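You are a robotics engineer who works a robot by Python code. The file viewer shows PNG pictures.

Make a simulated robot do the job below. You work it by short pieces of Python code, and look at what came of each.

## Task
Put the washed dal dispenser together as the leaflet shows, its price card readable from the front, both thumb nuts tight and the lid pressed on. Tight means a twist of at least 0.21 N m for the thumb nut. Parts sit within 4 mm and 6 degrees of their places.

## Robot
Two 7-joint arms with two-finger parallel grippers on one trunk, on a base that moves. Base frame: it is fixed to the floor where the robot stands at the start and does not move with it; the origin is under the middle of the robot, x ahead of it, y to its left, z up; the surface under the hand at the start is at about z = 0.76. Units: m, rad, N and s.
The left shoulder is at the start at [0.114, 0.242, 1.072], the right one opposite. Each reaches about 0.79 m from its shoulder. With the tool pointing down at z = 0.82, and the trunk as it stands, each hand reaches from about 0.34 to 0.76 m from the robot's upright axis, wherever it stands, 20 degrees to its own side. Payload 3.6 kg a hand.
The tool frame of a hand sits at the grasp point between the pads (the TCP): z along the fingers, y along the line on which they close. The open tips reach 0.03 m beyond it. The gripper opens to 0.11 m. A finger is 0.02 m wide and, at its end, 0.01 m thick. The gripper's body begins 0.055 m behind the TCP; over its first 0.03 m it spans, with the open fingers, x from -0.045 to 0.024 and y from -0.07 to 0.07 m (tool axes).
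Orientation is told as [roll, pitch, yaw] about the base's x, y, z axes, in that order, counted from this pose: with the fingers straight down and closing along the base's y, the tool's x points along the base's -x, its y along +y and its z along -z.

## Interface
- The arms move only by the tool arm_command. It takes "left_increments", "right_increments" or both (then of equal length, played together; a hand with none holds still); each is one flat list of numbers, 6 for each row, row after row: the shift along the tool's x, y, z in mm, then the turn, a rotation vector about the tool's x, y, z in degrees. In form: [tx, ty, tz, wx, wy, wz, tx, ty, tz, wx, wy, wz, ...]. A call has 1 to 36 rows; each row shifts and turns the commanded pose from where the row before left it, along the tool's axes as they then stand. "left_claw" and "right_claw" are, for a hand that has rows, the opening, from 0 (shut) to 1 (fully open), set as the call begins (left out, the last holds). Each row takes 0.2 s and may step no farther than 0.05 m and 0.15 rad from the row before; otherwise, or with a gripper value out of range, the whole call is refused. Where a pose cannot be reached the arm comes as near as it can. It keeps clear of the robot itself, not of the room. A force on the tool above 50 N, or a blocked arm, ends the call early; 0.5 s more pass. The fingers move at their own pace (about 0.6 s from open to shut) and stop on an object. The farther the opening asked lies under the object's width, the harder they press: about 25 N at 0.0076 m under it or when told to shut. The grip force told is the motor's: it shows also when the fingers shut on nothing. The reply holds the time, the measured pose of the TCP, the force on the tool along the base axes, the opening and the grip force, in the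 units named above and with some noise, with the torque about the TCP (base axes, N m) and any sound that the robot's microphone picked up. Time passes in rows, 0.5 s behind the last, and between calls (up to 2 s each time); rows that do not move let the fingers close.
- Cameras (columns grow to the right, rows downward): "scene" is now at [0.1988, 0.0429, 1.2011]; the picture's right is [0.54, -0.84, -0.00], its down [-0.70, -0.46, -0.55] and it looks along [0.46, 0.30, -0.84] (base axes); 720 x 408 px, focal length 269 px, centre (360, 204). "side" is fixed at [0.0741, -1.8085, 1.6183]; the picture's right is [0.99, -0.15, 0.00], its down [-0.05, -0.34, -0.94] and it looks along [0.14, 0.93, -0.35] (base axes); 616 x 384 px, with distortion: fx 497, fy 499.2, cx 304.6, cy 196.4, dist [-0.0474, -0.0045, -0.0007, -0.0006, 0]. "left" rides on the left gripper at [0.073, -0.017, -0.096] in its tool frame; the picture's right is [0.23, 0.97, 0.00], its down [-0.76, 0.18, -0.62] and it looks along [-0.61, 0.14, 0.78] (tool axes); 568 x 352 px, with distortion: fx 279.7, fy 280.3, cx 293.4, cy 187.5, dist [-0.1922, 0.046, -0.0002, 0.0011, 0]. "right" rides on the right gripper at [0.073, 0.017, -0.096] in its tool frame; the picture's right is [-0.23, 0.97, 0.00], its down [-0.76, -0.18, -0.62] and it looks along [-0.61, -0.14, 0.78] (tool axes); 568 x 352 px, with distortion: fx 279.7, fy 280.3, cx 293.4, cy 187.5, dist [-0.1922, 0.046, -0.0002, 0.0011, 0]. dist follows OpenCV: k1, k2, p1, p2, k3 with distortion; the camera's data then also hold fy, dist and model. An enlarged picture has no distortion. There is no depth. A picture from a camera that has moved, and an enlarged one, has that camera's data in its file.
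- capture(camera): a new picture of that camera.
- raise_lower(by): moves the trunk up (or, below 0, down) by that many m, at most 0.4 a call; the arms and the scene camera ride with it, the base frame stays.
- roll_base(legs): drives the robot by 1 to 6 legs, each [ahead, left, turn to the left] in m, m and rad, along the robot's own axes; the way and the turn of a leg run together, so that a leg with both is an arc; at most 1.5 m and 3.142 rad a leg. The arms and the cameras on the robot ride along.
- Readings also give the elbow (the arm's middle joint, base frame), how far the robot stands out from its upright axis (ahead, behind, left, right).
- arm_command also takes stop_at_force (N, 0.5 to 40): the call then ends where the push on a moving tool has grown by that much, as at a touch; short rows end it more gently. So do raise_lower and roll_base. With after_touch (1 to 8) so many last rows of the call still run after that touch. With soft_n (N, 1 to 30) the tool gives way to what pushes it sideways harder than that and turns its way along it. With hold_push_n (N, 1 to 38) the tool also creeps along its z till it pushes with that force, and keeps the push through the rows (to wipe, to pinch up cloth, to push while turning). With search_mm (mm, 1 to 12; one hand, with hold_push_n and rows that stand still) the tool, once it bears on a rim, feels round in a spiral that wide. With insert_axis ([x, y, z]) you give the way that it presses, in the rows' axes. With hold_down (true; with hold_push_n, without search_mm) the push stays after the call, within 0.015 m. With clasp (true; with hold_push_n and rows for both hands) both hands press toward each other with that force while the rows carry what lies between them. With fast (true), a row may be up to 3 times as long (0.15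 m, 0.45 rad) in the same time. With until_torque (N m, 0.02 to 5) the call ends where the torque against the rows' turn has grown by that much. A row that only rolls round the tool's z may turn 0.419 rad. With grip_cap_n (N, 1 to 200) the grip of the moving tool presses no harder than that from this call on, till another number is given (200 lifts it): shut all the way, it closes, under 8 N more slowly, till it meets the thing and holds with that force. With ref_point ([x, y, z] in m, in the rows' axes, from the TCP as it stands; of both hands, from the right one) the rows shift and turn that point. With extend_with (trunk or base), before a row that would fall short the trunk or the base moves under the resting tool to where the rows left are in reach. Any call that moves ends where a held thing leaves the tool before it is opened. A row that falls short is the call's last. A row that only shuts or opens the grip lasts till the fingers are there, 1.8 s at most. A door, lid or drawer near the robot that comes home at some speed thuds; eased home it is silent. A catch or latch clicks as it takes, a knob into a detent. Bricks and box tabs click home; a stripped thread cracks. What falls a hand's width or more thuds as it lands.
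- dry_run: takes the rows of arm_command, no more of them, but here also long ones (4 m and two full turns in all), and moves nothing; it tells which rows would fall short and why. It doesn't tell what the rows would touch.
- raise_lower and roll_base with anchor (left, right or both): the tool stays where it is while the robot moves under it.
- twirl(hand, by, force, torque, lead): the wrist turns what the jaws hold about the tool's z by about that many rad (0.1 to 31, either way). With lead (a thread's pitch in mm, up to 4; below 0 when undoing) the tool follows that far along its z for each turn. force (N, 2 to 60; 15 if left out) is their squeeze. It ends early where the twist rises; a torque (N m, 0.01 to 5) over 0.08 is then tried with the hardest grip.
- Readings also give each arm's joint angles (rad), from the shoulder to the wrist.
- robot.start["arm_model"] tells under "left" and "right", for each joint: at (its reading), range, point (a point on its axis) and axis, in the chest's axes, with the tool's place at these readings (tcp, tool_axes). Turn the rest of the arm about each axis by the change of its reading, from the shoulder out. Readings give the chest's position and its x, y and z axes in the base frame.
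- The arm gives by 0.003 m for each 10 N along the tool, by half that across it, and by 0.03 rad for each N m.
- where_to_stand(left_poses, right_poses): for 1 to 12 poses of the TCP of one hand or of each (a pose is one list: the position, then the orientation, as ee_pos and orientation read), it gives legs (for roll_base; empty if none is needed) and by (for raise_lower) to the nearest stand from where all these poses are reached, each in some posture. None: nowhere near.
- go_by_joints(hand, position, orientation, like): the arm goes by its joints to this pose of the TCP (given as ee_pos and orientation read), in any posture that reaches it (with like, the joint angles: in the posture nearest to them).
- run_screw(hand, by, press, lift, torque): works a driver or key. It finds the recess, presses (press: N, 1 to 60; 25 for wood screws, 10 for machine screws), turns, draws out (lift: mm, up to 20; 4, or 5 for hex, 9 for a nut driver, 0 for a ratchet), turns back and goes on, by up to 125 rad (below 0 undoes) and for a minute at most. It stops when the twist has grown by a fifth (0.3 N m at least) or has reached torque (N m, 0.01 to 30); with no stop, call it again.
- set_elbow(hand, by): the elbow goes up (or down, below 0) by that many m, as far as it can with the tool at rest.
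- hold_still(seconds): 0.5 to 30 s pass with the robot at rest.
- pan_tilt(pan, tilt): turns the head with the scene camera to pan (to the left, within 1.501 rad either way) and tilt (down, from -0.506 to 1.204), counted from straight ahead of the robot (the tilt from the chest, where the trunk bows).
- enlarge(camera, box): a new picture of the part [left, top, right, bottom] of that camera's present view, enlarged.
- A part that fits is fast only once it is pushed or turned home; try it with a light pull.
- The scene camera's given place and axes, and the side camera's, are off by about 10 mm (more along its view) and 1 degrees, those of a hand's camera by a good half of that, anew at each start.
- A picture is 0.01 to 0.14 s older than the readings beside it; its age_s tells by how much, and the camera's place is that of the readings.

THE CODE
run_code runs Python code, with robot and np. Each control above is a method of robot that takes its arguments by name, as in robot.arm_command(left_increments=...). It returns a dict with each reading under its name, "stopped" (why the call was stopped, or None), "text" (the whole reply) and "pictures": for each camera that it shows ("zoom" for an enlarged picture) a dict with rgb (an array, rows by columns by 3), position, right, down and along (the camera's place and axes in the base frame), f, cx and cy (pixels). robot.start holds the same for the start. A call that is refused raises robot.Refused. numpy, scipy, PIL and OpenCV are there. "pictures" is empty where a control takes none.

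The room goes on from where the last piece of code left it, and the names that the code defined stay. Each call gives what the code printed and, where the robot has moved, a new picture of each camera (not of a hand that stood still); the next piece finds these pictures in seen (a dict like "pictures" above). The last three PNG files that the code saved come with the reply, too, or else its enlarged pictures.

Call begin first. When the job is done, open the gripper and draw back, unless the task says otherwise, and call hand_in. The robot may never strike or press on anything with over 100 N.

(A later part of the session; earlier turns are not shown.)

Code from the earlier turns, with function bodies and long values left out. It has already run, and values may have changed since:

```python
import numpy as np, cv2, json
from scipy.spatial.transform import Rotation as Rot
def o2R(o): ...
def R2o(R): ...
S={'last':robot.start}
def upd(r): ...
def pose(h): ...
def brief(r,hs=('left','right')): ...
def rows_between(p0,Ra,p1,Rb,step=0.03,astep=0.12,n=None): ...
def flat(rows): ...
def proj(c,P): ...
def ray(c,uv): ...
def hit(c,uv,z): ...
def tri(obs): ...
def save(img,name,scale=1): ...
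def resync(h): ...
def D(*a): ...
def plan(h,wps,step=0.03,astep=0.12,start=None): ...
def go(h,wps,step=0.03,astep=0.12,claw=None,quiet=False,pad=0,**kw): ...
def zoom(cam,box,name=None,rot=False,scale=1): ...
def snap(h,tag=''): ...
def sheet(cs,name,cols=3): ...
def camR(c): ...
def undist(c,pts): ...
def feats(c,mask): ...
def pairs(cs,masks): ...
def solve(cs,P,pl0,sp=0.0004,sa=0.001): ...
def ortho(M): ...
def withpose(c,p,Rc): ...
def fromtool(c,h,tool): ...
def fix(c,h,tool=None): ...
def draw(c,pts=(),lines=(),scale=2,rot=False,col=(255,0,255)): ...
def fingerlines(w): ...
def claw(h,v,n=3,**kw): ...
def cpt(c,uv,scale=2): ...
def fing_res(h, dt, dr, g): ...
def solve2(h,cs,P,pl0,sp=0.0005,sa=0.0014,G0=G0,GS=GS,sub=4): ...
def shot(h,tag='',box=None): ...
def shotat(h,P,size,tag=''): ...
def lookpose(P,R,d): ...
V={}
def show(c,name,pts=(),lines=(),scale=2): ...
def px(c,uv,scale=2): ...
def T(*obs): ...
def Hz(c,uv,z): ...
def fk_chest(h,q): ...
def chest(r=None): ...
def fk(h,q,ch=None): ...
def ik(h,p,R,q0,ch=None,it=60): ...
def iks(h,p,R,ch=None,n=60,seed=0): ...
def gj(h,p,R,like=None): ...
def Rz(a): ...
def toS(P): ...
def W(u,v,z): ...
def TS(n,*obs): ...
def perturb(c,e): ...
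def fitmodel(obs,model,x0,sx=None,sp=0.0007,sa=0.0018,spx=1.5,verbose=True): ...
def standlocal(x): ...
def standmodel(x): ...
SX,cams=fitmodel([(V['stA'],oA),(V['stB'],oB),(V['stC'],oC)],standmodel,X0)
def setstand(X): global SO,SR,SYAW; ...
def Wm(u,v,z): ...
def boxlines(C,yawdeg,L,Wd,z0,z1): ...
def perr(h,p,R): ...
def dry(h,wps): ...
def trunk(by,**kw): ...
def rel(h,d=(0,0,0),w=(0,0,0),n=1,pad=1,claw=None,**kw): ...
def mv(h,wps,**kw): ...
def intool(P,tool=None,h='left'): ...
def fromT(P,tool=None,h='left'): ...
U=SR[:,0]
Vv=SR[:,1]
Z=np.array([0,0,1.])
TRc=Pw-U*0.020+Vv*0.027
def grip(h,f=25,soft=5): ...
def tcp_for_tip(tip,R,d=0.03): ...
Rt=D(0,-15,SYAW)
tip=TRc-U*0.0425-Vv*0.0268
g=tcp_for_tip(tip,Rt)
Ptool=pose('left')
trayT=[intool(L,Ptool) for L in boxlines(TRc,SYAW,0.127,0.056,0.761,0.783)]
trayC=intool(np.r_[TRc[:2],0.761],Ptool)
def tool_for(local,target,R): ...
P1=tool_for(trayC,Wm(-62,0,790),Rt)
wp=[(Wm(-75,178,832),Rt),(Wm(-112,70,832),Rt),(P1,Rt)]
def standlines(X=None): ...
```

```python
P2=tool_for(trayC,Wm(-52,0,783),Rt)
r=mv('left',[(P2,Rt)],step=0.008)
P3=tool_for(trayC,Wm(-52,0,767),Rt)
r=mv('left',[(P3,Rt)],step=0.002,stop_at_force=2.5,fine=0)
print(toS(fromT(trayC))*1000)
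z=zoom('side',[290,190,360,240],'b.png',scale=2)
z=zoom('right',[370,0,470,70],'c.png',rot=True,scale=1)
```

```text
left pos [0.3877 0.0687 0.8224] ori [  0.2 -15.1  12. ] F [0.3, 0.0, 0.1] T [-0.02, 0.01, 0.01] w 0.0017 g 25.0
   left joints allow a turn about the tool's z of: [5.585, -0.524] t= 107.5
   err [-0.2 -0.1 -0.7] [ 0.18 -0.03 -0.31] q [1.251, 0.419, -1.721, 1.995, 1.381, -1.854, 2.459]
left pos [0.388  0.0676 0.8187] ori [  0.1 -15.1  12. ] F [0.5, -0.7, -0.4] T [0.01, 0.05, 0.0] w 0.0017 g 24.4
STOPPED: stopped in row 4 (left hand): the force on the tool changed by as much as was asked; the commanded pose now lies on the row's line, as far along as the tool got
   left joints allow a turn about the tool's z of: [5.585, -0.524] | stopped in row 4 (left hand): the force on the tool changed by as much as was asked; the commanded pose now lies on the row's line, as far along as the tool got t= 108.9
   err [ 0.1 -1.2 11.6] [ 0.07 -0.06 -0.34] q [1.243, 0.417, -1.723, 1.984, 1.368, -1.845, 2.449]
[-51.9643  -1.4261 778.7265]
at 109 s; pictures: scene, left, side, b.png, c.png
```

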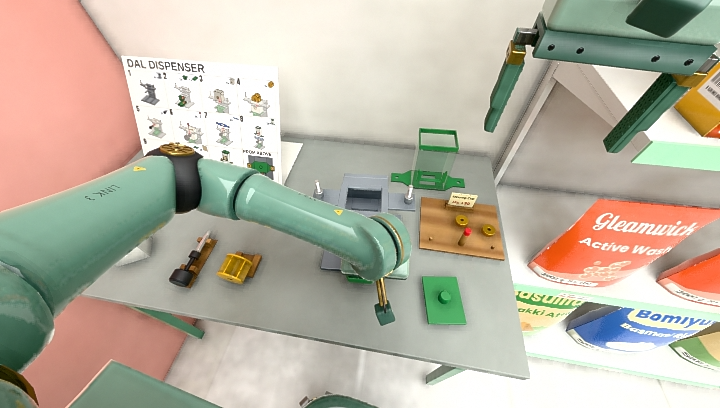

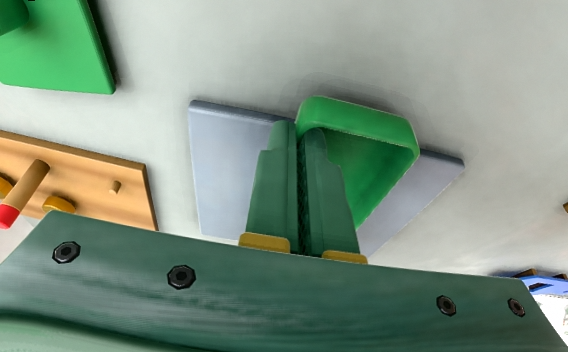

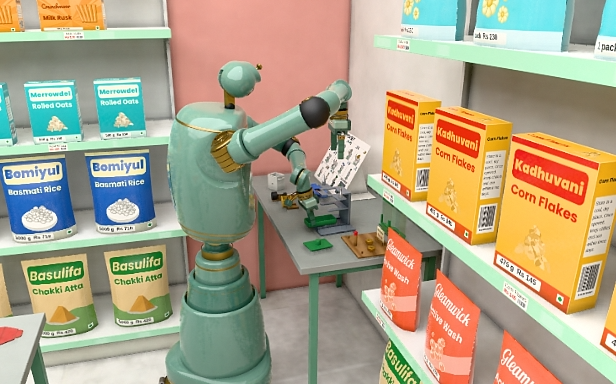

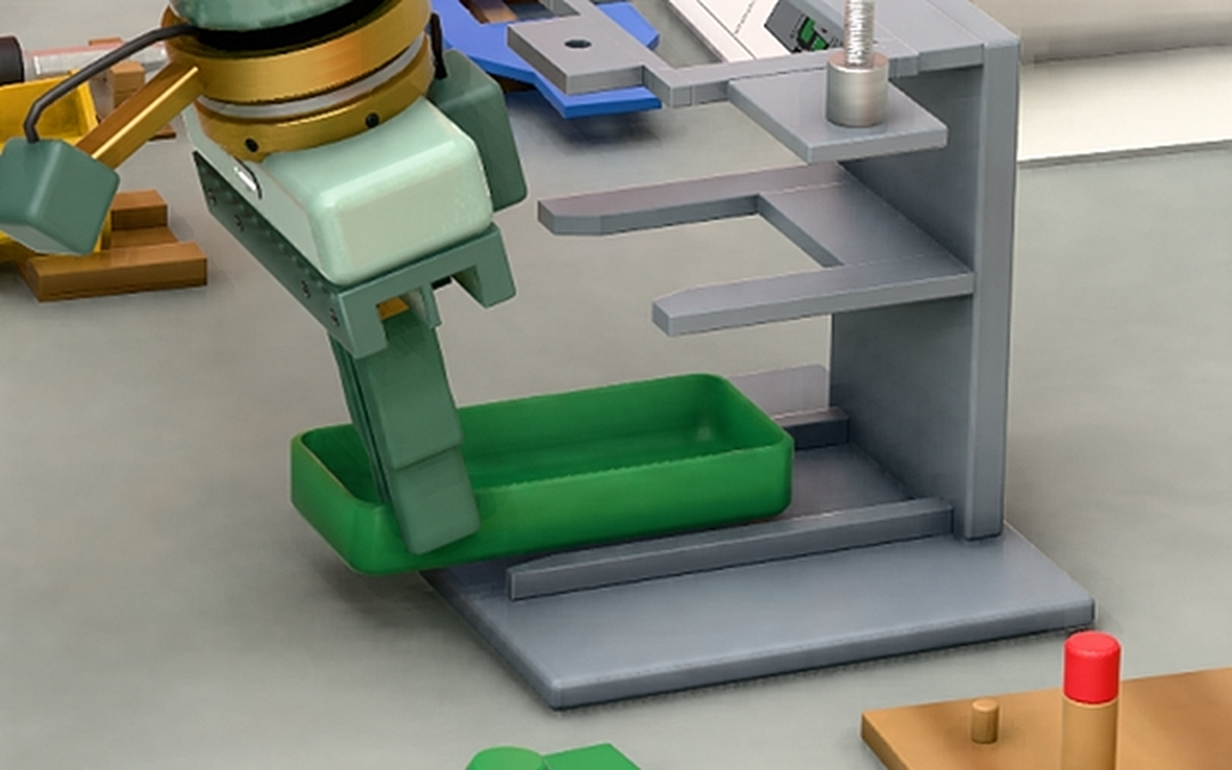

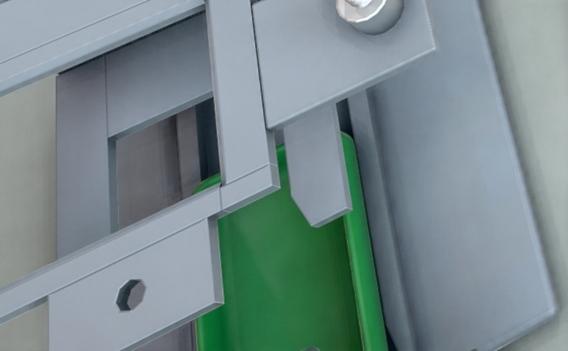

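```python
r=rel('left',(0,0,2.5))
c=shot('left',box=[170,70,480,262]); V['t8']=c
base=lambda z:[Wm(u,v,z) for u,v in ((74,89),(-82,89),(-82,-89),(74,-89))]
show(c,'a.png',lines=[fromT(L) for L in trayT]+[base(771)])
print(toS(fromT(trayC))*1000)
```

```text
[-53.0377  -1.3056 779.9265]
at 109 s; pictures: scene, side, a.png
```

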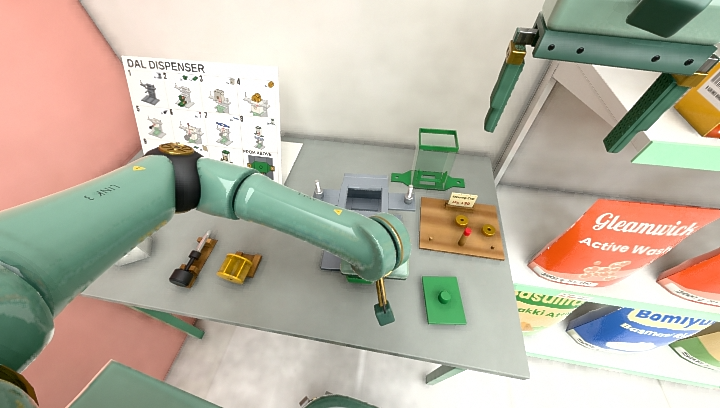

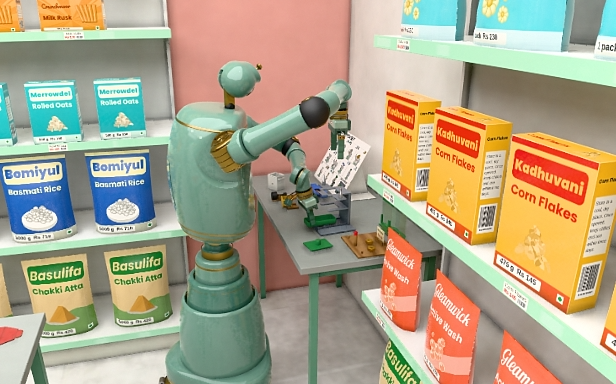

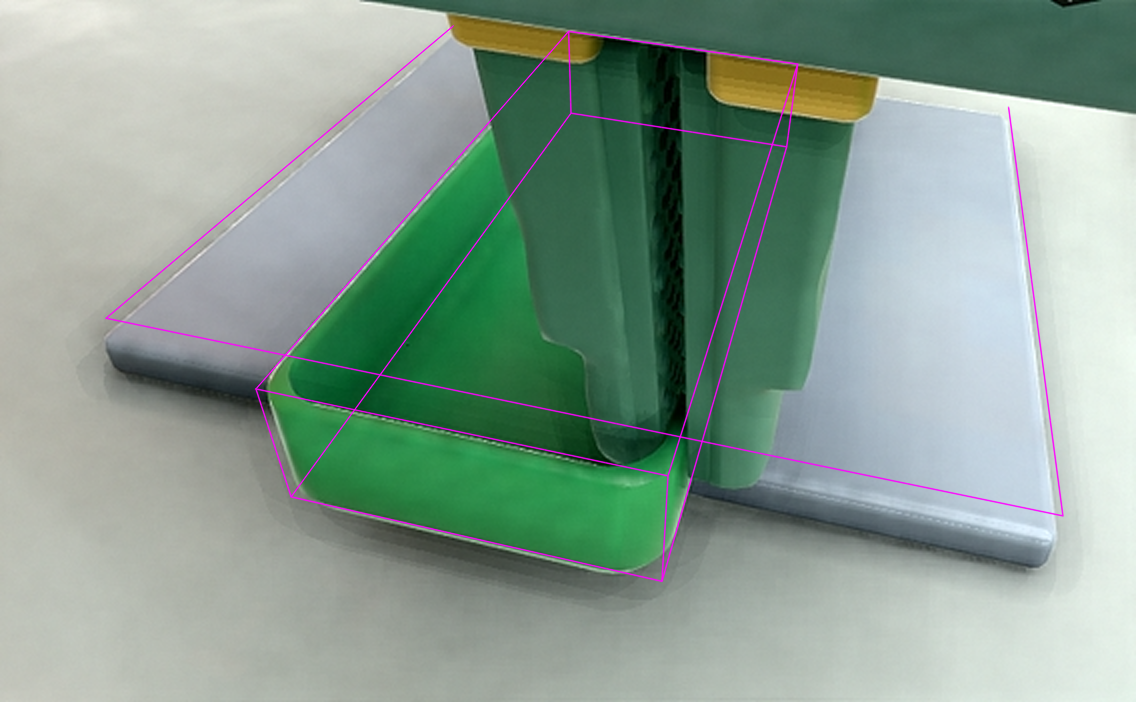

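```python
r=rel('left',Vv*1.3,(0,0,0.35)); print(toS(fromT(trayC))*1000)
r=rel('left',(0,0,-16),n=8,stop_at_force=2.5); brief(r,('left',))
print(toS(fromT(trayC))*1000)
z=zoom('side',[290,190,360,240],'b.png',scale=2)
```

```text
[-52.6152   1.7933 780.9255]
left pos [0.3878 0.0682 0.8127] ori [  0.1 -15.   12.7] F [-0.7, -0.4, 0.2] T [-0.05, 0.0, -0.03] w 0.0017 g 24.7
STOPPED: stopped in row 8 (left hand): the force on the tool changed by as much as was asked; the commanded pose now lies on the row's line, as far along as the tool got
   left joints allow a turn about the tool's z of: [5.585, -0.524] | stopped in row 8 (left hand): the force on the tool changed by as much as was asked; the commanded pose now lies on the row's line, as far along as the tool got t= 111.9
[-52.4367  -0.1911 772.6255]
at 112 s; pictures: scene, left, side, b.png
```

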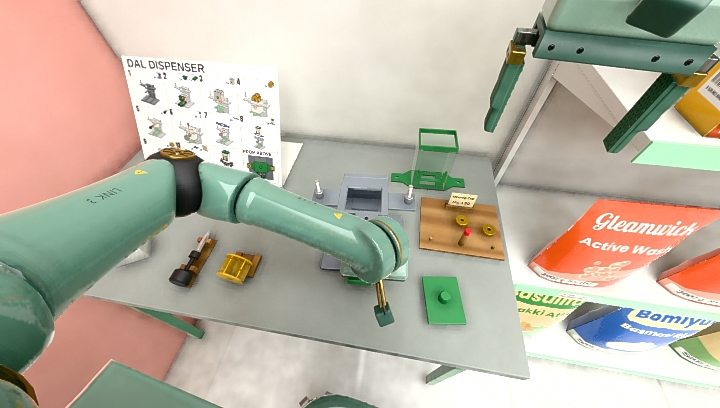

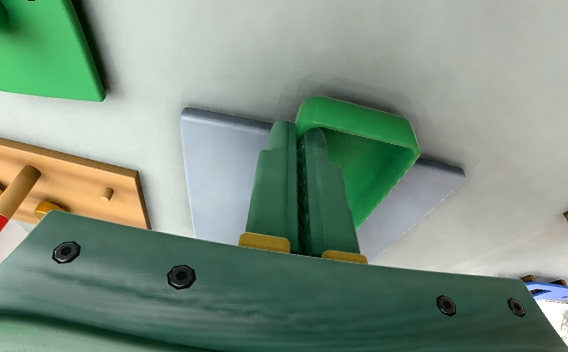

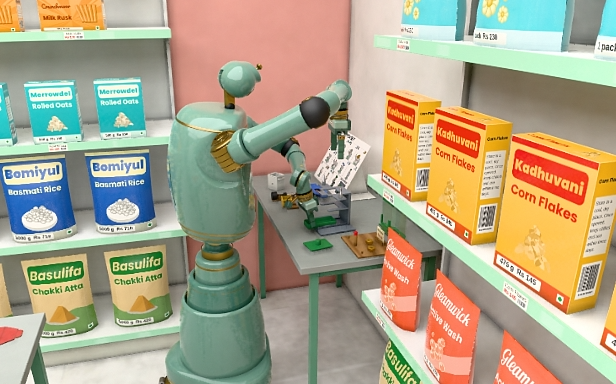

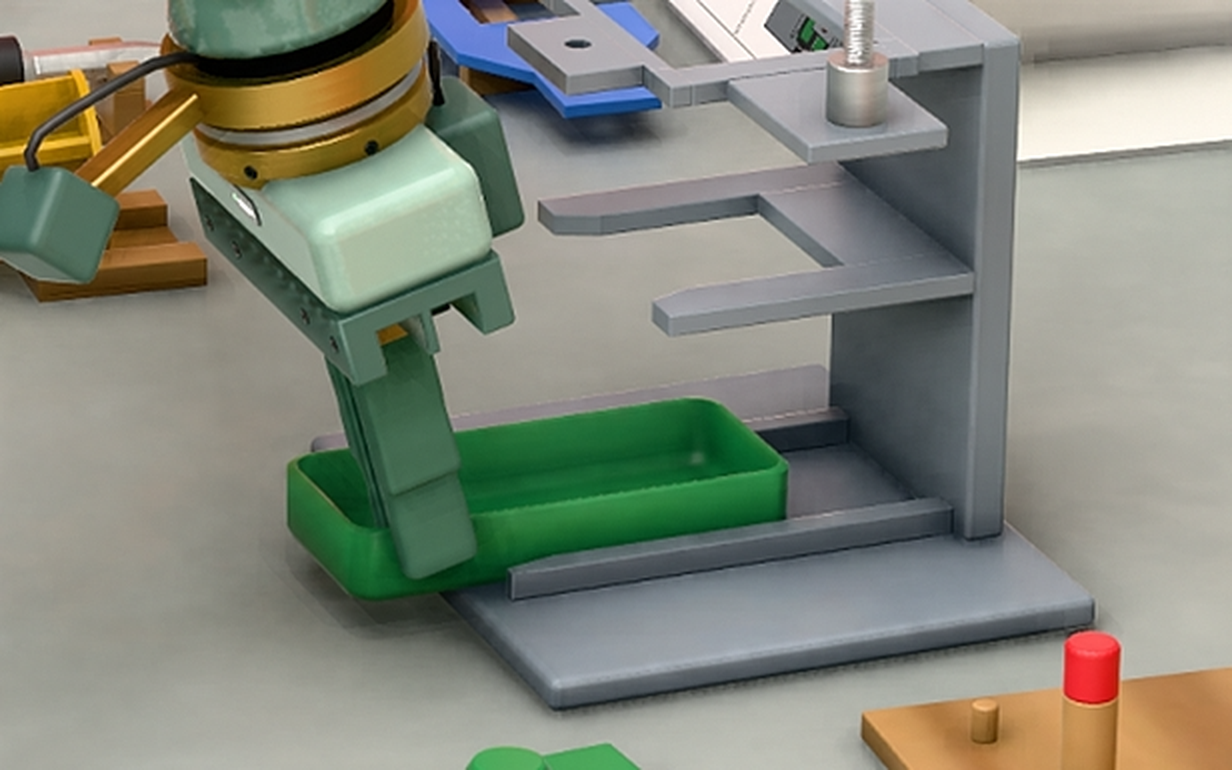

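```python
r=rel('left',(0,0,-1.0))
r=claw('left',0.13,n=3)
p,_=pose('left')
Rp=D(0,-24,SYAW)
r=mv('left',[(p+Z*0.03-U*0.008,None),(tcp_for_tip(Wm(-138,0,812),Rp),Rp)],step=0.015,fine=0)
r=claw('left',0.0,n=3,grip_cap_n=10)
r=mv('left',[(tcp_for_tip(Wm(-138,0,781),Rp),Rp)],step=0.01)
r=mv('left',[(tcp_for_tip(Wm(-92,0,781),Rp),Rp)],step=0.005,stop_at_force=4,fine=0)
if not r['stopped']:
    r=mv('left',[(tcp_for_tip(Wm(-70,0,781),Rp),Rp)],step=0.002,stop_at_force=3,fine=0)
print(toS(fromT([0,0,0.03]))*1000)
z=zoom('side',[290,190,360,240],'b.png',scale=2)
```

```text
left pos [0.3355 0.0834 0.8397] ori [  0.  -23.9  12.5] F [-0.6, 0.5, -0.2] T [0.0, -0.01, -0.02] w 0.014 g 0.0
   left joints allow a turn about the tool's z of: [6.109, -0.175] t= 115.3
   err [-0.  -1.6  0.3] [-0.02  0.11  0.1 ] q [1.26, 0.426, -1.861, 2.246, 1.318, -2.108, 2.843]
left pos [0.3375 0.0834 0.8075] ori [  0.1 -23.8  12. ] F [-0.7, 0.6, -0.3] T [0.01, -0.03, 0.02] w 0.0003 g 15.0
   left joints allow a turn about the tool's z of: [6.109, -1.571] t= 118.3
   err [ 2.  -1.6 -0.9] [ 0.02  0.17 -0.39] q [1.196, 0.424, -1.887, 2.168, 1.192, -2.023, 2.763]
left pos [0.3803 0.097  0.8094] ori [ -0.1 -24.1  12.8] F [-0.8, -0.2, 0.2] T [0.04, 0.02, -0.01] w 0.0003 g 15.1
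   left joints allow a turn about the tool's z of: [5.934, -1.571] t= 120.7
   err [-0.1  2.1  1. ] [-0.08 -0.14  0.4 ] q [1.23, 0.48, -1.836, 2.089, 1.162, -1.888, 2.59]
left pos [0.3895 0.0981 0.8086] ori [ -0.1 -23.8  12.1] F [-1.7, -0.2, 0.1] T [-0.04, 0.05, -0.03] w 0.0003 g 14.8
STOPPED: stopped in row 7 (left hand): the force on the tool changed by as much as was asked; the commanded pose now lies on the row's line, as far along as the tool got
   left joints allow a turn about the tool's z of: [5.934, -1.571] | stopped in row 7 (left hand): the force on the tool changed by as much as was asked; the commanded pose now lies on the row's line, as far along as the tool got t= 122.6
   err [-12.4  -1.5   0.2] [-0.1   0.21 -0.26] q [1.236, 0.483, -1.822, 2.063, 1.161, -1.854, 2.539]
[-82.5652   1.122  781.1465]
at 123 s; pictures: scene, left, side, b.png
```

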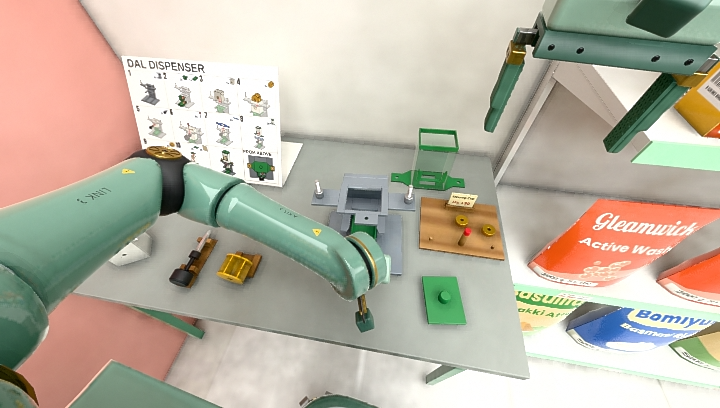

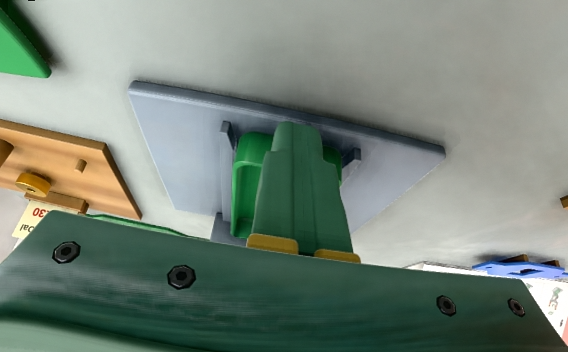

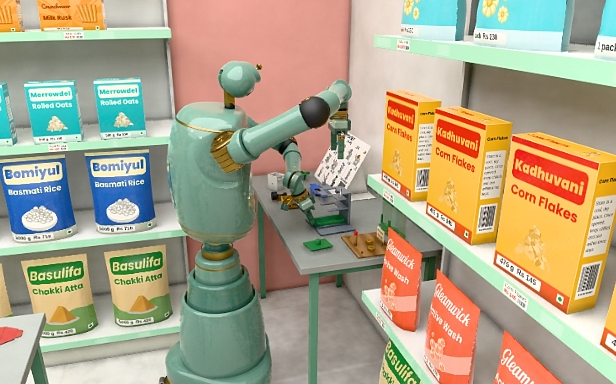

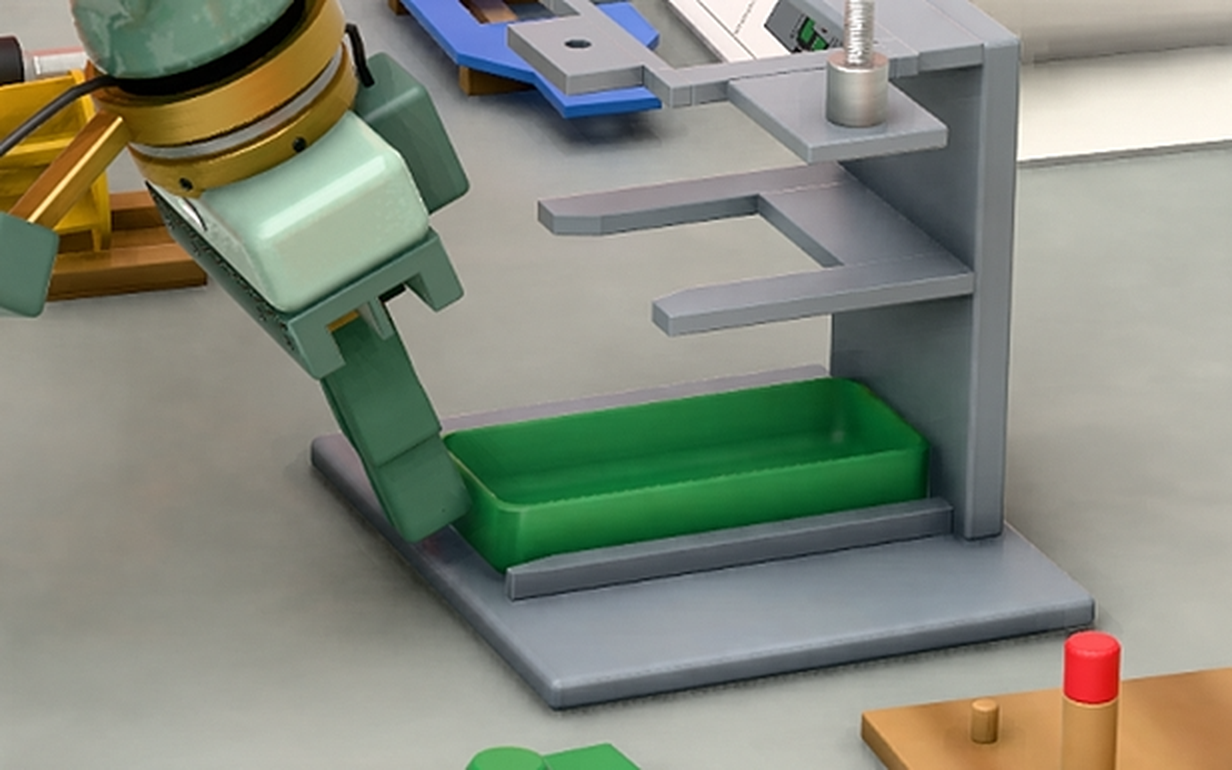

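```python
r=mv('left',[(tcp_for_tip(Wm(-125,0,790),Rp),Rp),(Wm(-140,0,900),D(0,-10,SYAW))],step=0.02,fine=0)
V['t9']=shot('left'); show(V['t9'],'a.png',lines=standlines()+boxlines(Wm(55.4-63.5,0,0),SYAW,0.127,0.056,0.770,0.792))
def obox(c,yaw,size,pitch=0): return (np.array(c,float),Rot.from_euler('ZY',[yaw,pitch],degrees=True).as_matrix(),np.array(size,float)/2)
def sbox(u0,u1,v0,v1,z0,z1): return obox(Wm((u0+u1)/2,(v0+v1)/2,(z0+z1)/2),SYAW,np.array([u1-u0,v1-v0,z1-z0])/1000)
def standobs(): return dict(sbase=sbox(-82,74,-89,89,761,771),swall=sbox(55,67,-45,45,770,916),fork=sbox(-33,55,-46,46,845,850),plate=sbox(-36,55,-48,48,911,917),wings=sbox(-20,20,-99,99,911,917),lug=sbox(-58,-35,-30,12,911,917),studL=sbox(-9,9,76,94,916,961),studR=sbox(-9,9,-94,-76,916,961),tray=sbox(-74,55,-37,37,770,792))
OB=standobs()
OB.update(table=obox([0.55,0.33,0.741],7.5,[0.6,1.05,0.04]),wheel=obox([0.325,0.357,0.795],3,[0.085,0.07,0.068]),shaft=obox([0.33,0.46,0.787],3,[0.15,0.04,0.052]),housing=obox([0.285,0.623,0.799],33,[0.06,0.088,0.076]),
 gasket=obox([0.497,0.525,0.773],8,[0.07,0.2,0.024]),chute=obox([0.451,0.751,0.781],20,[0.082,0.076,0.04]),
 leaflet=obox([0.552+0.078,0.594+0.0096,0.761+0.135],7.1,[0.004,0.42,0.315],30),leafback=obox([0.69,0.61,0.88],7.1,[0.08,0.42,0.24]),wallL=obox([0.3,0.912,1.0],7.8,[2,0.1,2]),wallB=obox([0.85,0.3,1.0],7.5,[0.1,3,2]),
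 shelf=obox([0.745,-0.72,1.3],7.5,[0.3,1.0,0.47]),hopper=obox([0.715,-0.005,0.83],10,[0.065,0.10,0.14]),board=obox([0.55,-0.085,0.795],12,[0.15,0.18,0.07]),lid=obox([0.393,-0.085,0.775],15,[0.1,0.07,0.03]))
def grid(x0,x1,y0,y1,z0,z1,d=0.008):
    g=[np.linspace(a,b,max(2,int(np.ceil(abs(b-a)/d))+1)) for a,b in ((x0,x1),(y0,y1),(z0,z1))]
    P=np.stack(np.meshgrid(*g,indexing='ij'),-1); m=np.zeros(P.shape[:3],bool); m[[0,-1]]=1;m[:,[0,-1]]=1;m[:,:,[0,-1]]=1
    return P[m]
def handcloud(h,w):
    s=-1 if h=='left' else 1; C={}
    C['fing']=np.vstack([grid(-.01,.01,k*w/2,k*(w/2+.01),.008,.03,.005) for k in(-1,1)]+[grid(-.012,.012,k*w/2,k*(w/2+.016),-.055,.008,.005) for k in(-1,1)])
    C['body']=np.vstack([grid(-.045,.024,-.07,.07,-.085,-.055),grid(-.058,.024,-.06,.06,-.12,-.075),grid(-.05,.05,-.05,.05,-.25,-.12,.012)])
    C['cam']=grid(.06,.11,s*.019-.022,s*.019+.022,-.135,-.083)
    return C
def bdist(P,b):
    q=np.abs((P-b[0])@b[1])-b[2]; return (np.linalg.norm(np.maximum(q,0),axis=1)+np.minimum(q.max(1),0)).min()
def clear(h,wps,w=None,held=None,skip=(),thr=0.015,start=None):
    C=handcloud(h,S['last'][h+'_grip_width'] if w is None else w)
    if held is not None: C['held']=held
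    p,R=start or pose(h); out={}
    for k,(q,Q) in enumerate(wps):
        q=p if q is None else np.array(q,float); Q=R if Q is None else Q
        rv=Rot.from_matrix(R.T@Q).as_rotvec(); n=int(max(np.linalg.norm(q-p)/0.01,np.linalg.norm(rv)/0.08))+2
        for t in np.linspace(0,1,n):
            pp=p+(q-p)*t; RR=R@Rot.from_rotvec(rv*t).as_matrix()
            for a,L in C.items():
                P=L@RR.T+pp; ctr=P.mean(0); rad=np.linalg.norm(P-ctr,axis=1).max()
                for o,b in OB.items():
                    if o in skip or (a,o) in skip or bdist(ctr[None],b)>rad+thr: continue
                    d=bdist(P,b)
                    if d<thr and d<out.get((a,o),(9,))[0]: out[(a,o)]=(d,k,round(float(t),2))
        p,R=q,Q
    print('close:',{f'{a}-{o}':(round(float(v[0])*1000),v[1],v[2]) for (a,o),v in out.items()}); return min([v[0] for v in out.values()]+[1])
CHc=np.array([0.4371,0.7454,0]); CHy=20.2
gch=CHc+Rz(np.radians(CHy))@np.array([0.041,0,0]); gch[2]=0.816
print(gch, robot.where_to_stand(left_poses=[[*map(float,gch),0,0,np.radians(CHy)],[0.45,0.33,0.82,0,0,np.radians(-167.6)]])['text'])
```

```text
left pos [0.3452 0.0854 0.9004] ori [ -0.2 -10.8  12.5] F [0.4, -0.4, 0.4] T [0.02, -0.01, -0.01] w 0.0003 g 14.9
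   left joints allow a turn about the tool's z of: [5.934, -0.349] t= 124.7
   err [-0.3 -1.8  0.4] [-0.04 -0.86  0.12] q [1.405, 0.496, -1.674, 2.262, 1.693, -1.997, 2.658]
[0.4756 0.7596 0.816 ] legs: [[0.075, 0.15, 0.0]]
by: -0.1
at 125 s; pictures: scene, left, side, a.png
```

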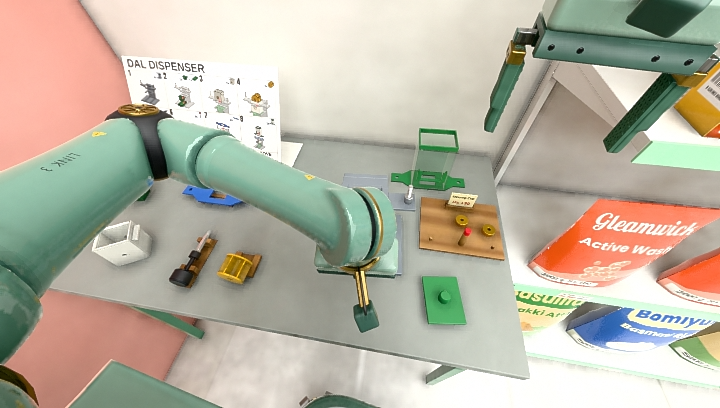

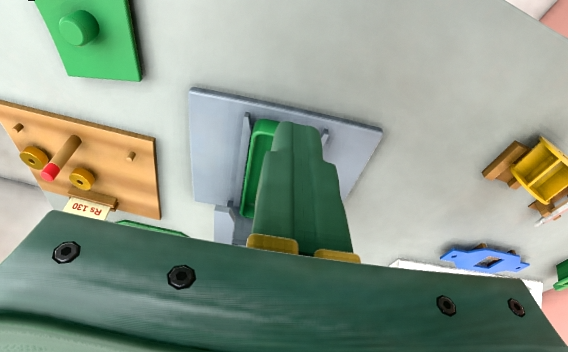

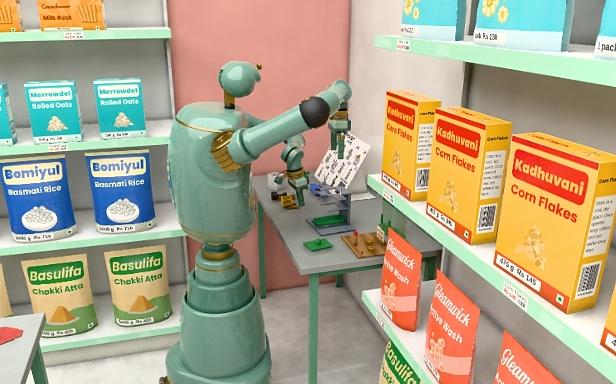

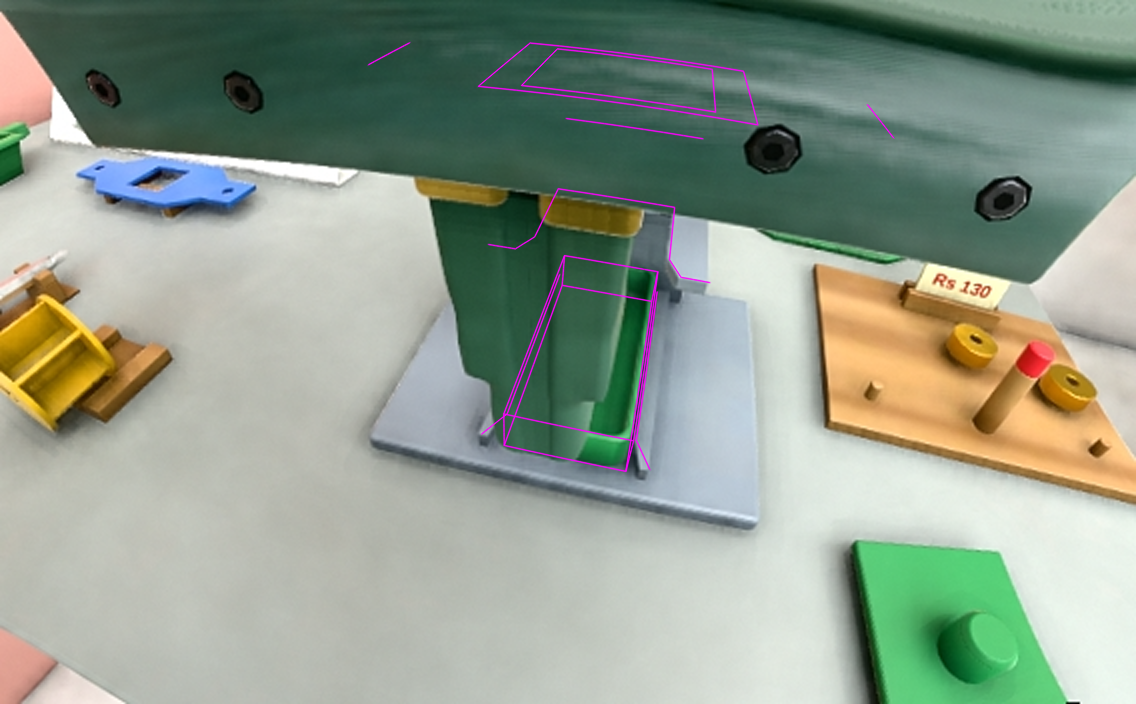

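```python
wp=[(Wm(-140,0,1040),D(0,0,10)),([0.40,0.33,1.08],D(0,0,10))]
clear('left',wp)
r=mv('left',wp,fine=0,claw=0.5)
def base(legs,**kw):
    r=upd(robot.roll_base(legs=legs,**kw)); resync('left');resync('right'); brief(r); print(r['robot x, y, heading'],r['stands out']); return r
r=base([[-0.015,0.18,0]])
r=trunk(-0.08)
r=upd(robot.pan_tilt(pan=0.55,tilt=0.9))
wp=[([0.44,0.70,0.96],D(0,0,CHy)),(gch+Z*0.06,None)]
clear('left',wp+[(gch,None)]); dry('left',wp+[(gch,None)])
```

```text
close: {}
left pos [0.4004 0.327  1.0819] ori [0.2 0.4 9.7] F [0.0, -0.2, 0.3] T [0.01, -0.02, -0.01] w 0.0554 g 0.0
   left joints allow a turn about the tool's z of: [5.236, -1.222] t= 128.2
   err [ 0.4 -3.   1.9] [ 0.1   0.42 -0.32] q [1.761, 1.229, -1.361, 2.094, 2.525, -2.246, 1.861]
left pos [0.3871 0.497  1.0812] ori [0.3 0.4 9.7] F [-0.6, 0.3, -0.3] T [-0.01, 0.02, -0.01] w 0.0554 g 0.0
right pos [0.4381 0.0669 1.1643] ori [ 0.3 -0.3 -0.1] F [0.4, -0.5, 0.2] T [-0.01, -0.01, 0.01] w 0.1097 g 0.0
STOPPED: stopped in leg 1: the robot was blocked (the scanner: something stands in the base's way); the commanded pose is now the measured one
   stops so far: 1 | stopped in leg 1: the robot was blocked (the scanner: something stands in the base's way); the commanded pose is now the measured one t= 134.0
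[-0.0127, 0.1692, 0.001] [0.507, 0.284, 0.595, 0.426]
left pos [0.3861 0.4956 1.0029] ori [0.3 0.2 9.9] F [-0.6, -0.3, -0.1] T [0.0, -0.03, 0.0] w 0.0554 g 0.1
right pos [0.4362 0.0691 1.0857] ori [ 0.4 -0.4  0. ] F [1.2, -0.6, -0.6] T [0.01, 0.01, 0.0] w 0.1097 g 0.0
   stops so far: 1 t= 135.5
[-0.23, 0.533] [0.0653, 0.168, 1.1166]
close: {'fing-chute': (-11, 2, 1.0)}
every row is in reach
at 137 s; pictures: scene, right, left, side
```

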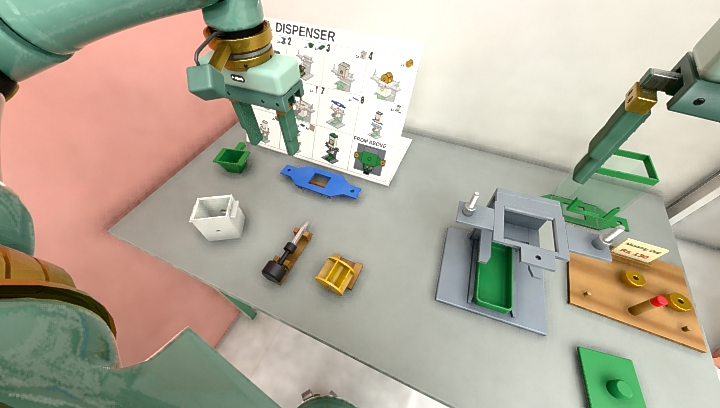

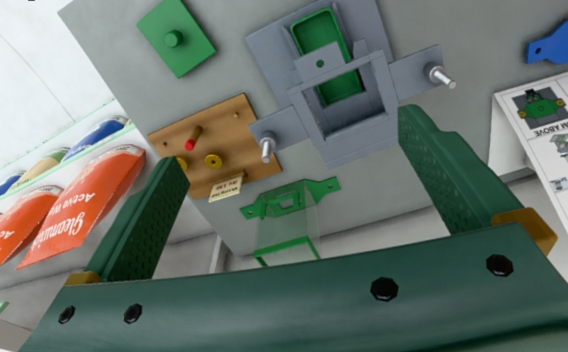

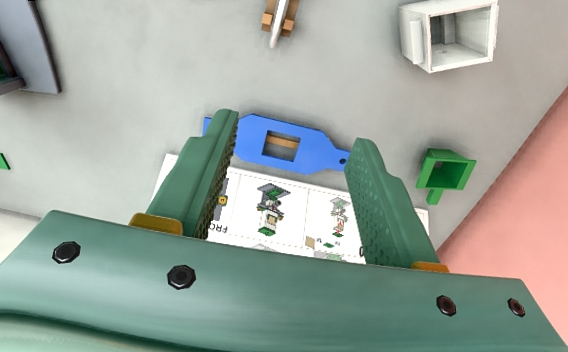

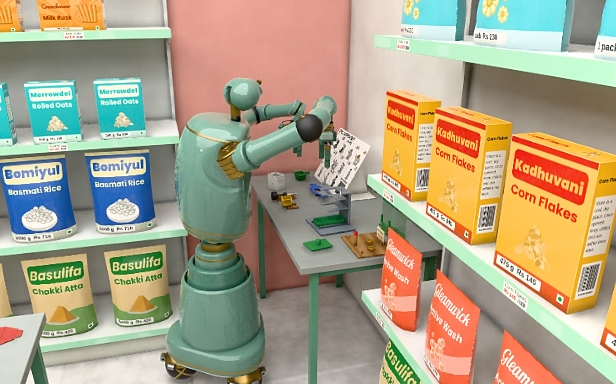

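```python
print(S['last']['left_elbow'])
r=upd(robot.pan_tilt(pan=1.5,tilt=0.5)); c=robot.capture(camera='scene')['pictures']['scene']; V['scL']=c
save(c,'a.png',2)
z=zoom('side',[100,0,300,200],'b.png',scale=2); V['sideL']=z
```

```text
[0.1985, 0.7038, 1.1279]
at 138 s; pictures: scene, side, a.png, b.png
```

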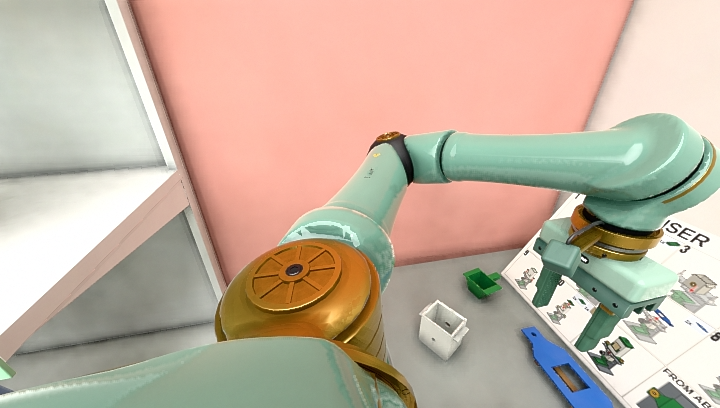

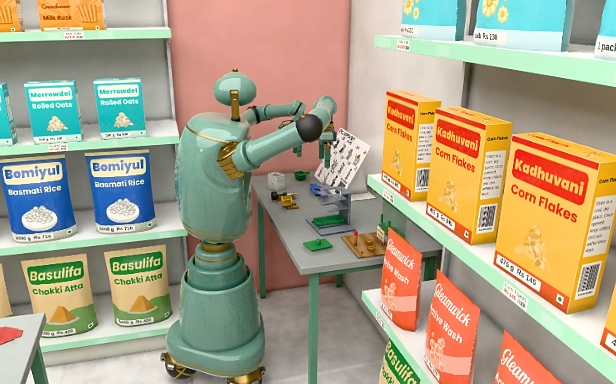

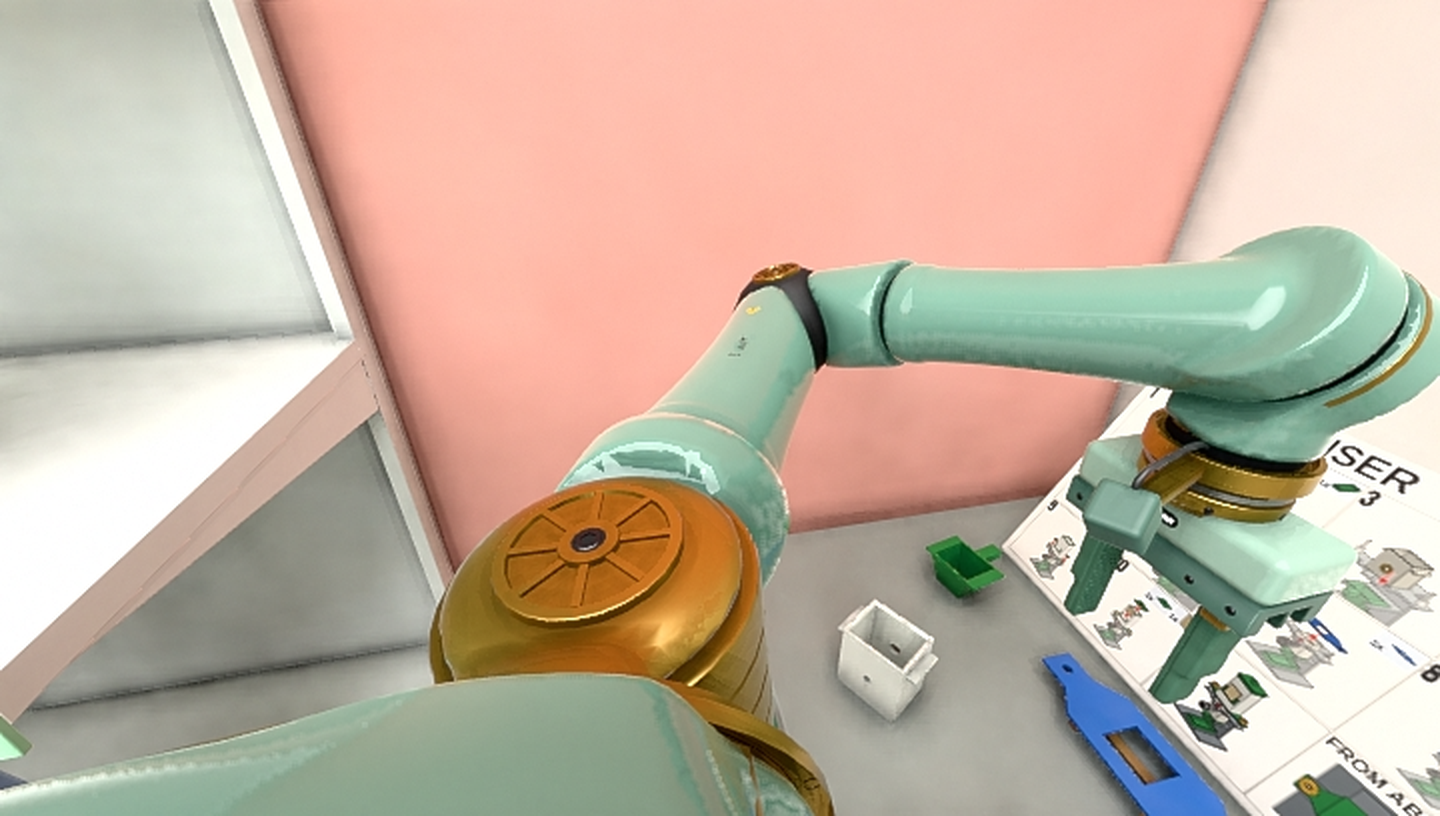

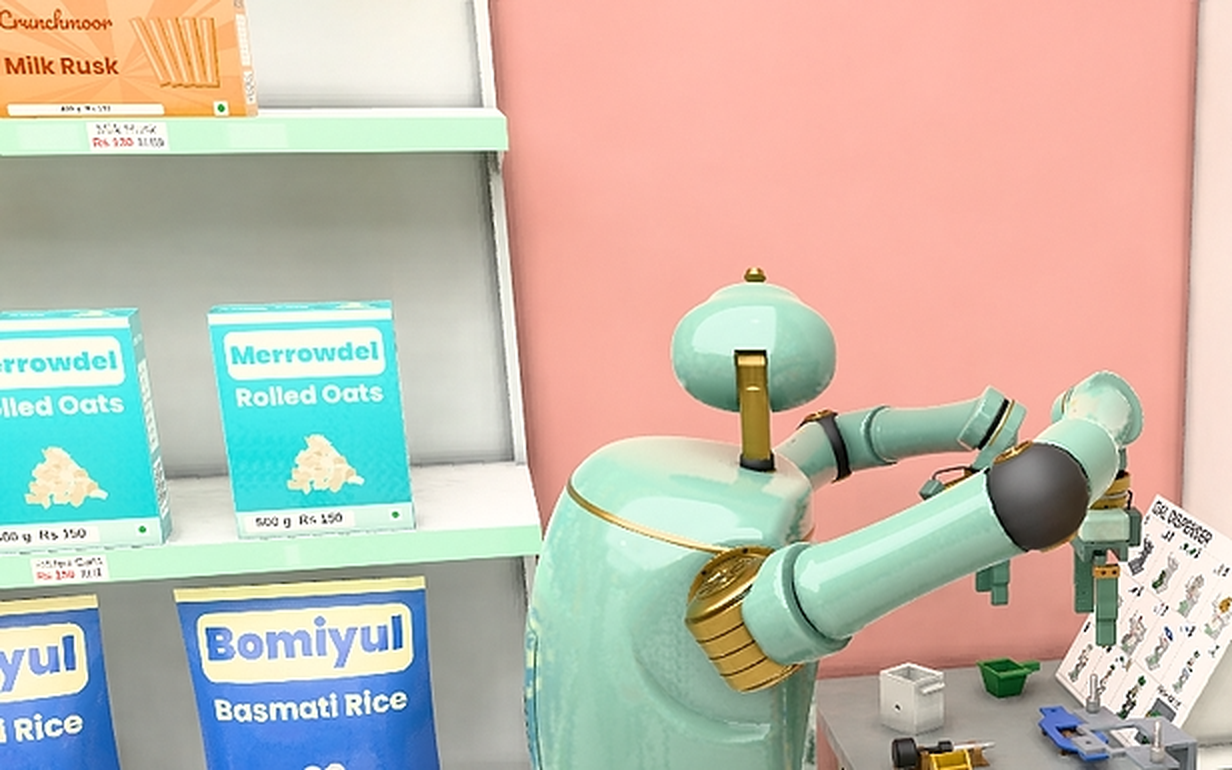

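```python
print(tri([(V['scL'],(178,170)),(V['sideL'],(527/2,462/2))]))
r=upd(robot.pan_tilt(pan=0.7,tilt=0.9))
r=mv('left',wp,claw=0.4); print(r['left_elbow'])
def chutelines(C,yaw,z0=0.7613):
    R=Rz(np.radians(yaw)); C=np.array([C[0],C[1],0])
    return boxlines(C,yaw,0.0495,0.076,z0+0.036,z0+0.040)[1:2]+boxlines(C,yaw,0.0435,0.050,z0+0.036,z0+0.040)[1:2]+boxlines(C+R@[0.038,0,0],yaw,0.028,0.015,z0+0.024,z0+0.040)
V['c3']=shot('left',box=[180,20,440,200]); show(V['c3'],'a.png',lines=chutelines(CHc,CHy))
```

```text
(array([-0.1968,  0.7634,  1.1095]), [4.8, 4.8])
left pos [0.4751 0.7592 0.8749] ori [-0.1 -0.1 20.1] F [0.2, 0.7, -0.5] T [0.03, 0.03, 0.01] w 0.0444 g 0.0
   left joints allow a turn about the tool's z of: [3.84, -2.094] | stops so far: 1 t= 142.9
   err [-0.5 -0.4 -1.1] [-0.09 -0.09 -0.09] q [1.506, 1.307, -1.351, 1.223, 2.089, -1.808, 0.827]
[0.1919, 0.7045, 1.0907]
at 143 s; pictures: scene, left, side, a.png
```

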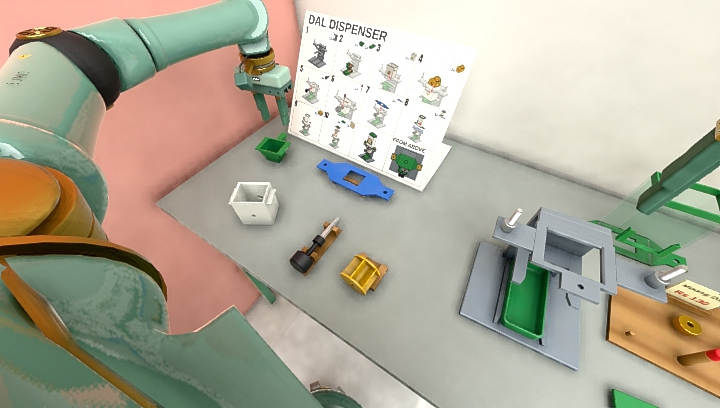

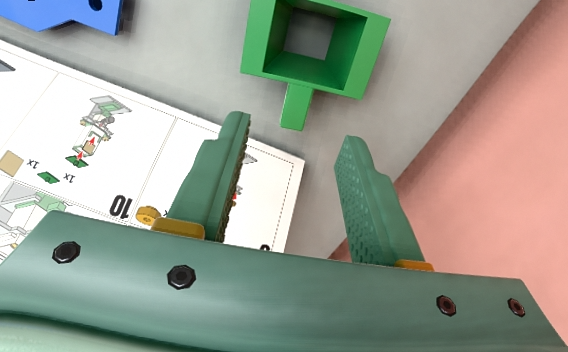

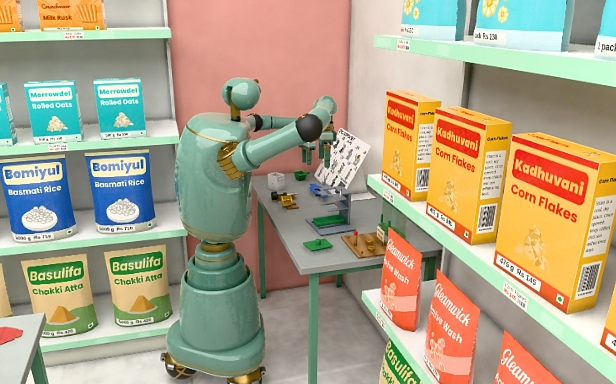

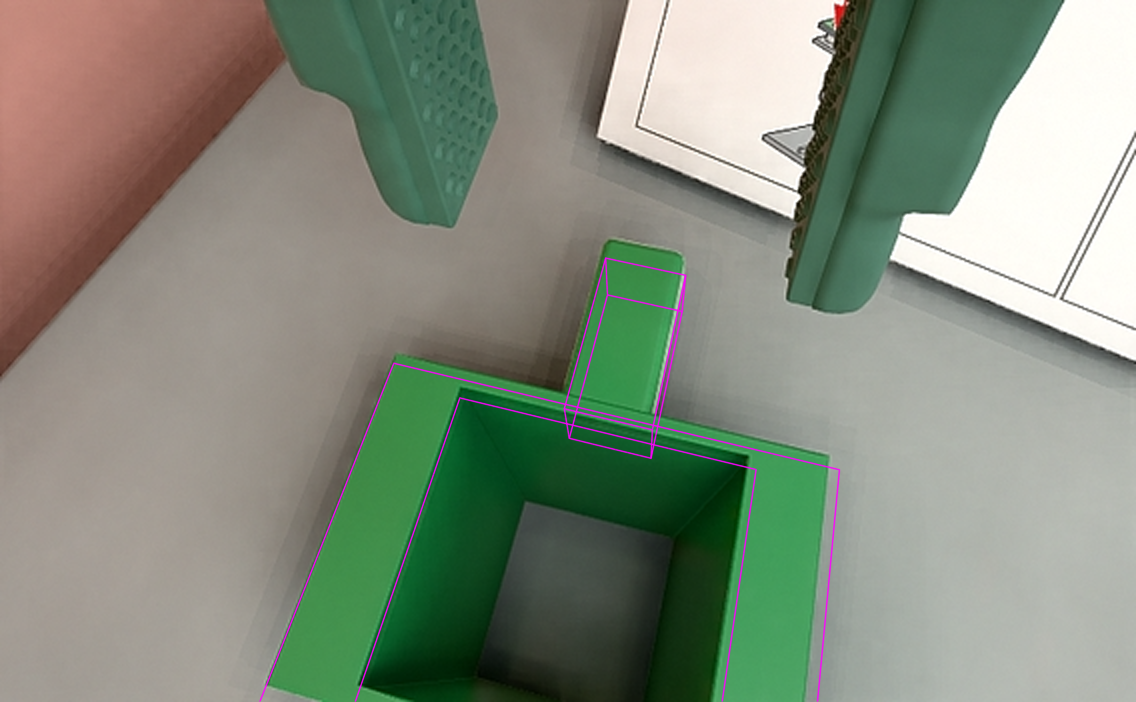

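```python
def frame(x): return np.array([x['x'],x['y'],0])/1000,Rz(np.radians(x['yaw']))
def chutemodel(x):
    O,R=frame(x); z=x['z']; L={}
    for s,n in ((1,'L'),(-1,'R')):
        L['far'+n]=(x['a'],s*x['b'],z); L['near'+n]=(-x['a'],s*x['b'],z); L['iFar'+n]=(x['ia'],s*x['ib'],z); L['iNear'+n]=(-x['ia'],s*x['ib'],z)
        L['bot'+n]=(-x['ba'],s*x['bb'],z-x['H']); L['h'+n]=(x['hl'],s*x['hw'],z-x['hd']); L['under'+n]=(-x['a'],s*x['b'],z-x['t'])
    return {k:O+R@np.array(v)/1000 for k,v in L.items()}
o1=dict(farL=(287,98),farR=(860,32),nearR=(892,367),nearL=(261,445),iFarL=(385,105),iFarR=(766,61),iNearR=(784,358),iNearL=(371,408),botR=(769,467),botL=(505,500),underR=(892,381))
o2=dict(farL=(285,282),farR=(629,131),nearR=(643,447),nearL=(244,591),iFarL=(337,275),iFarR=(566,176),iNearR=(570,454),iNearL=(308,548),botR=(681,518),botL=(503,577),underR=(661,459),hL=(428,77),hR=(490,46))
o3=dict(farL=(397,355),farR=(829,455),nearL=(267,683),iFarL=(461,388),iFarR=(749,456),iNearL=(359,685),hL=(607,238),hR=(685,253))
CX,cc=fitmodel([(V['c1'],o1),(V['c2'],o2),(V['c3'],o3)],chutemodel,dict(x=437,y=745,yaw=20,z=801,a=25,b=38,ia=22,ib=25,ba=18,bb=18,H=40,hl=54,hw=8,hd=3,t=4))
```

```text
{'x': (438.57, 0.59), 'y': (747.5, 0.71), 'yaw': (20.24, 0.09), 'z': (797.88, 1.26), 'a': (25.03, 0.16), 'b': (38.11, 0.22), 'ia': (22.07, 0.14), 'ib': (25.17, 0.15), 'ba': (17.96, 0.2), 'bb': (18.18, 0.16), 'H': (40.28, 0.4), 'hl': (55.84, 0.42), 'hw': (7.59, 0.16), 'hd': (0.69, 0.36), 't': (4.18, 0.31)}
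 view err mm [ 0.24  0.97 -0.32] deg [0.06 0.   0.01] rms 0.7 {}
 view err mm [ 0.32 -0.95 -0.43] deg [-0.04 -0.01  0.01] rms 0.6 {}
 view err mm [-0.6  -0.01  0.85] deg [ 0.01  0.03 -0.03] rms 0.7 {}
at 143 s; pictures: none, as the robot has not moved
```

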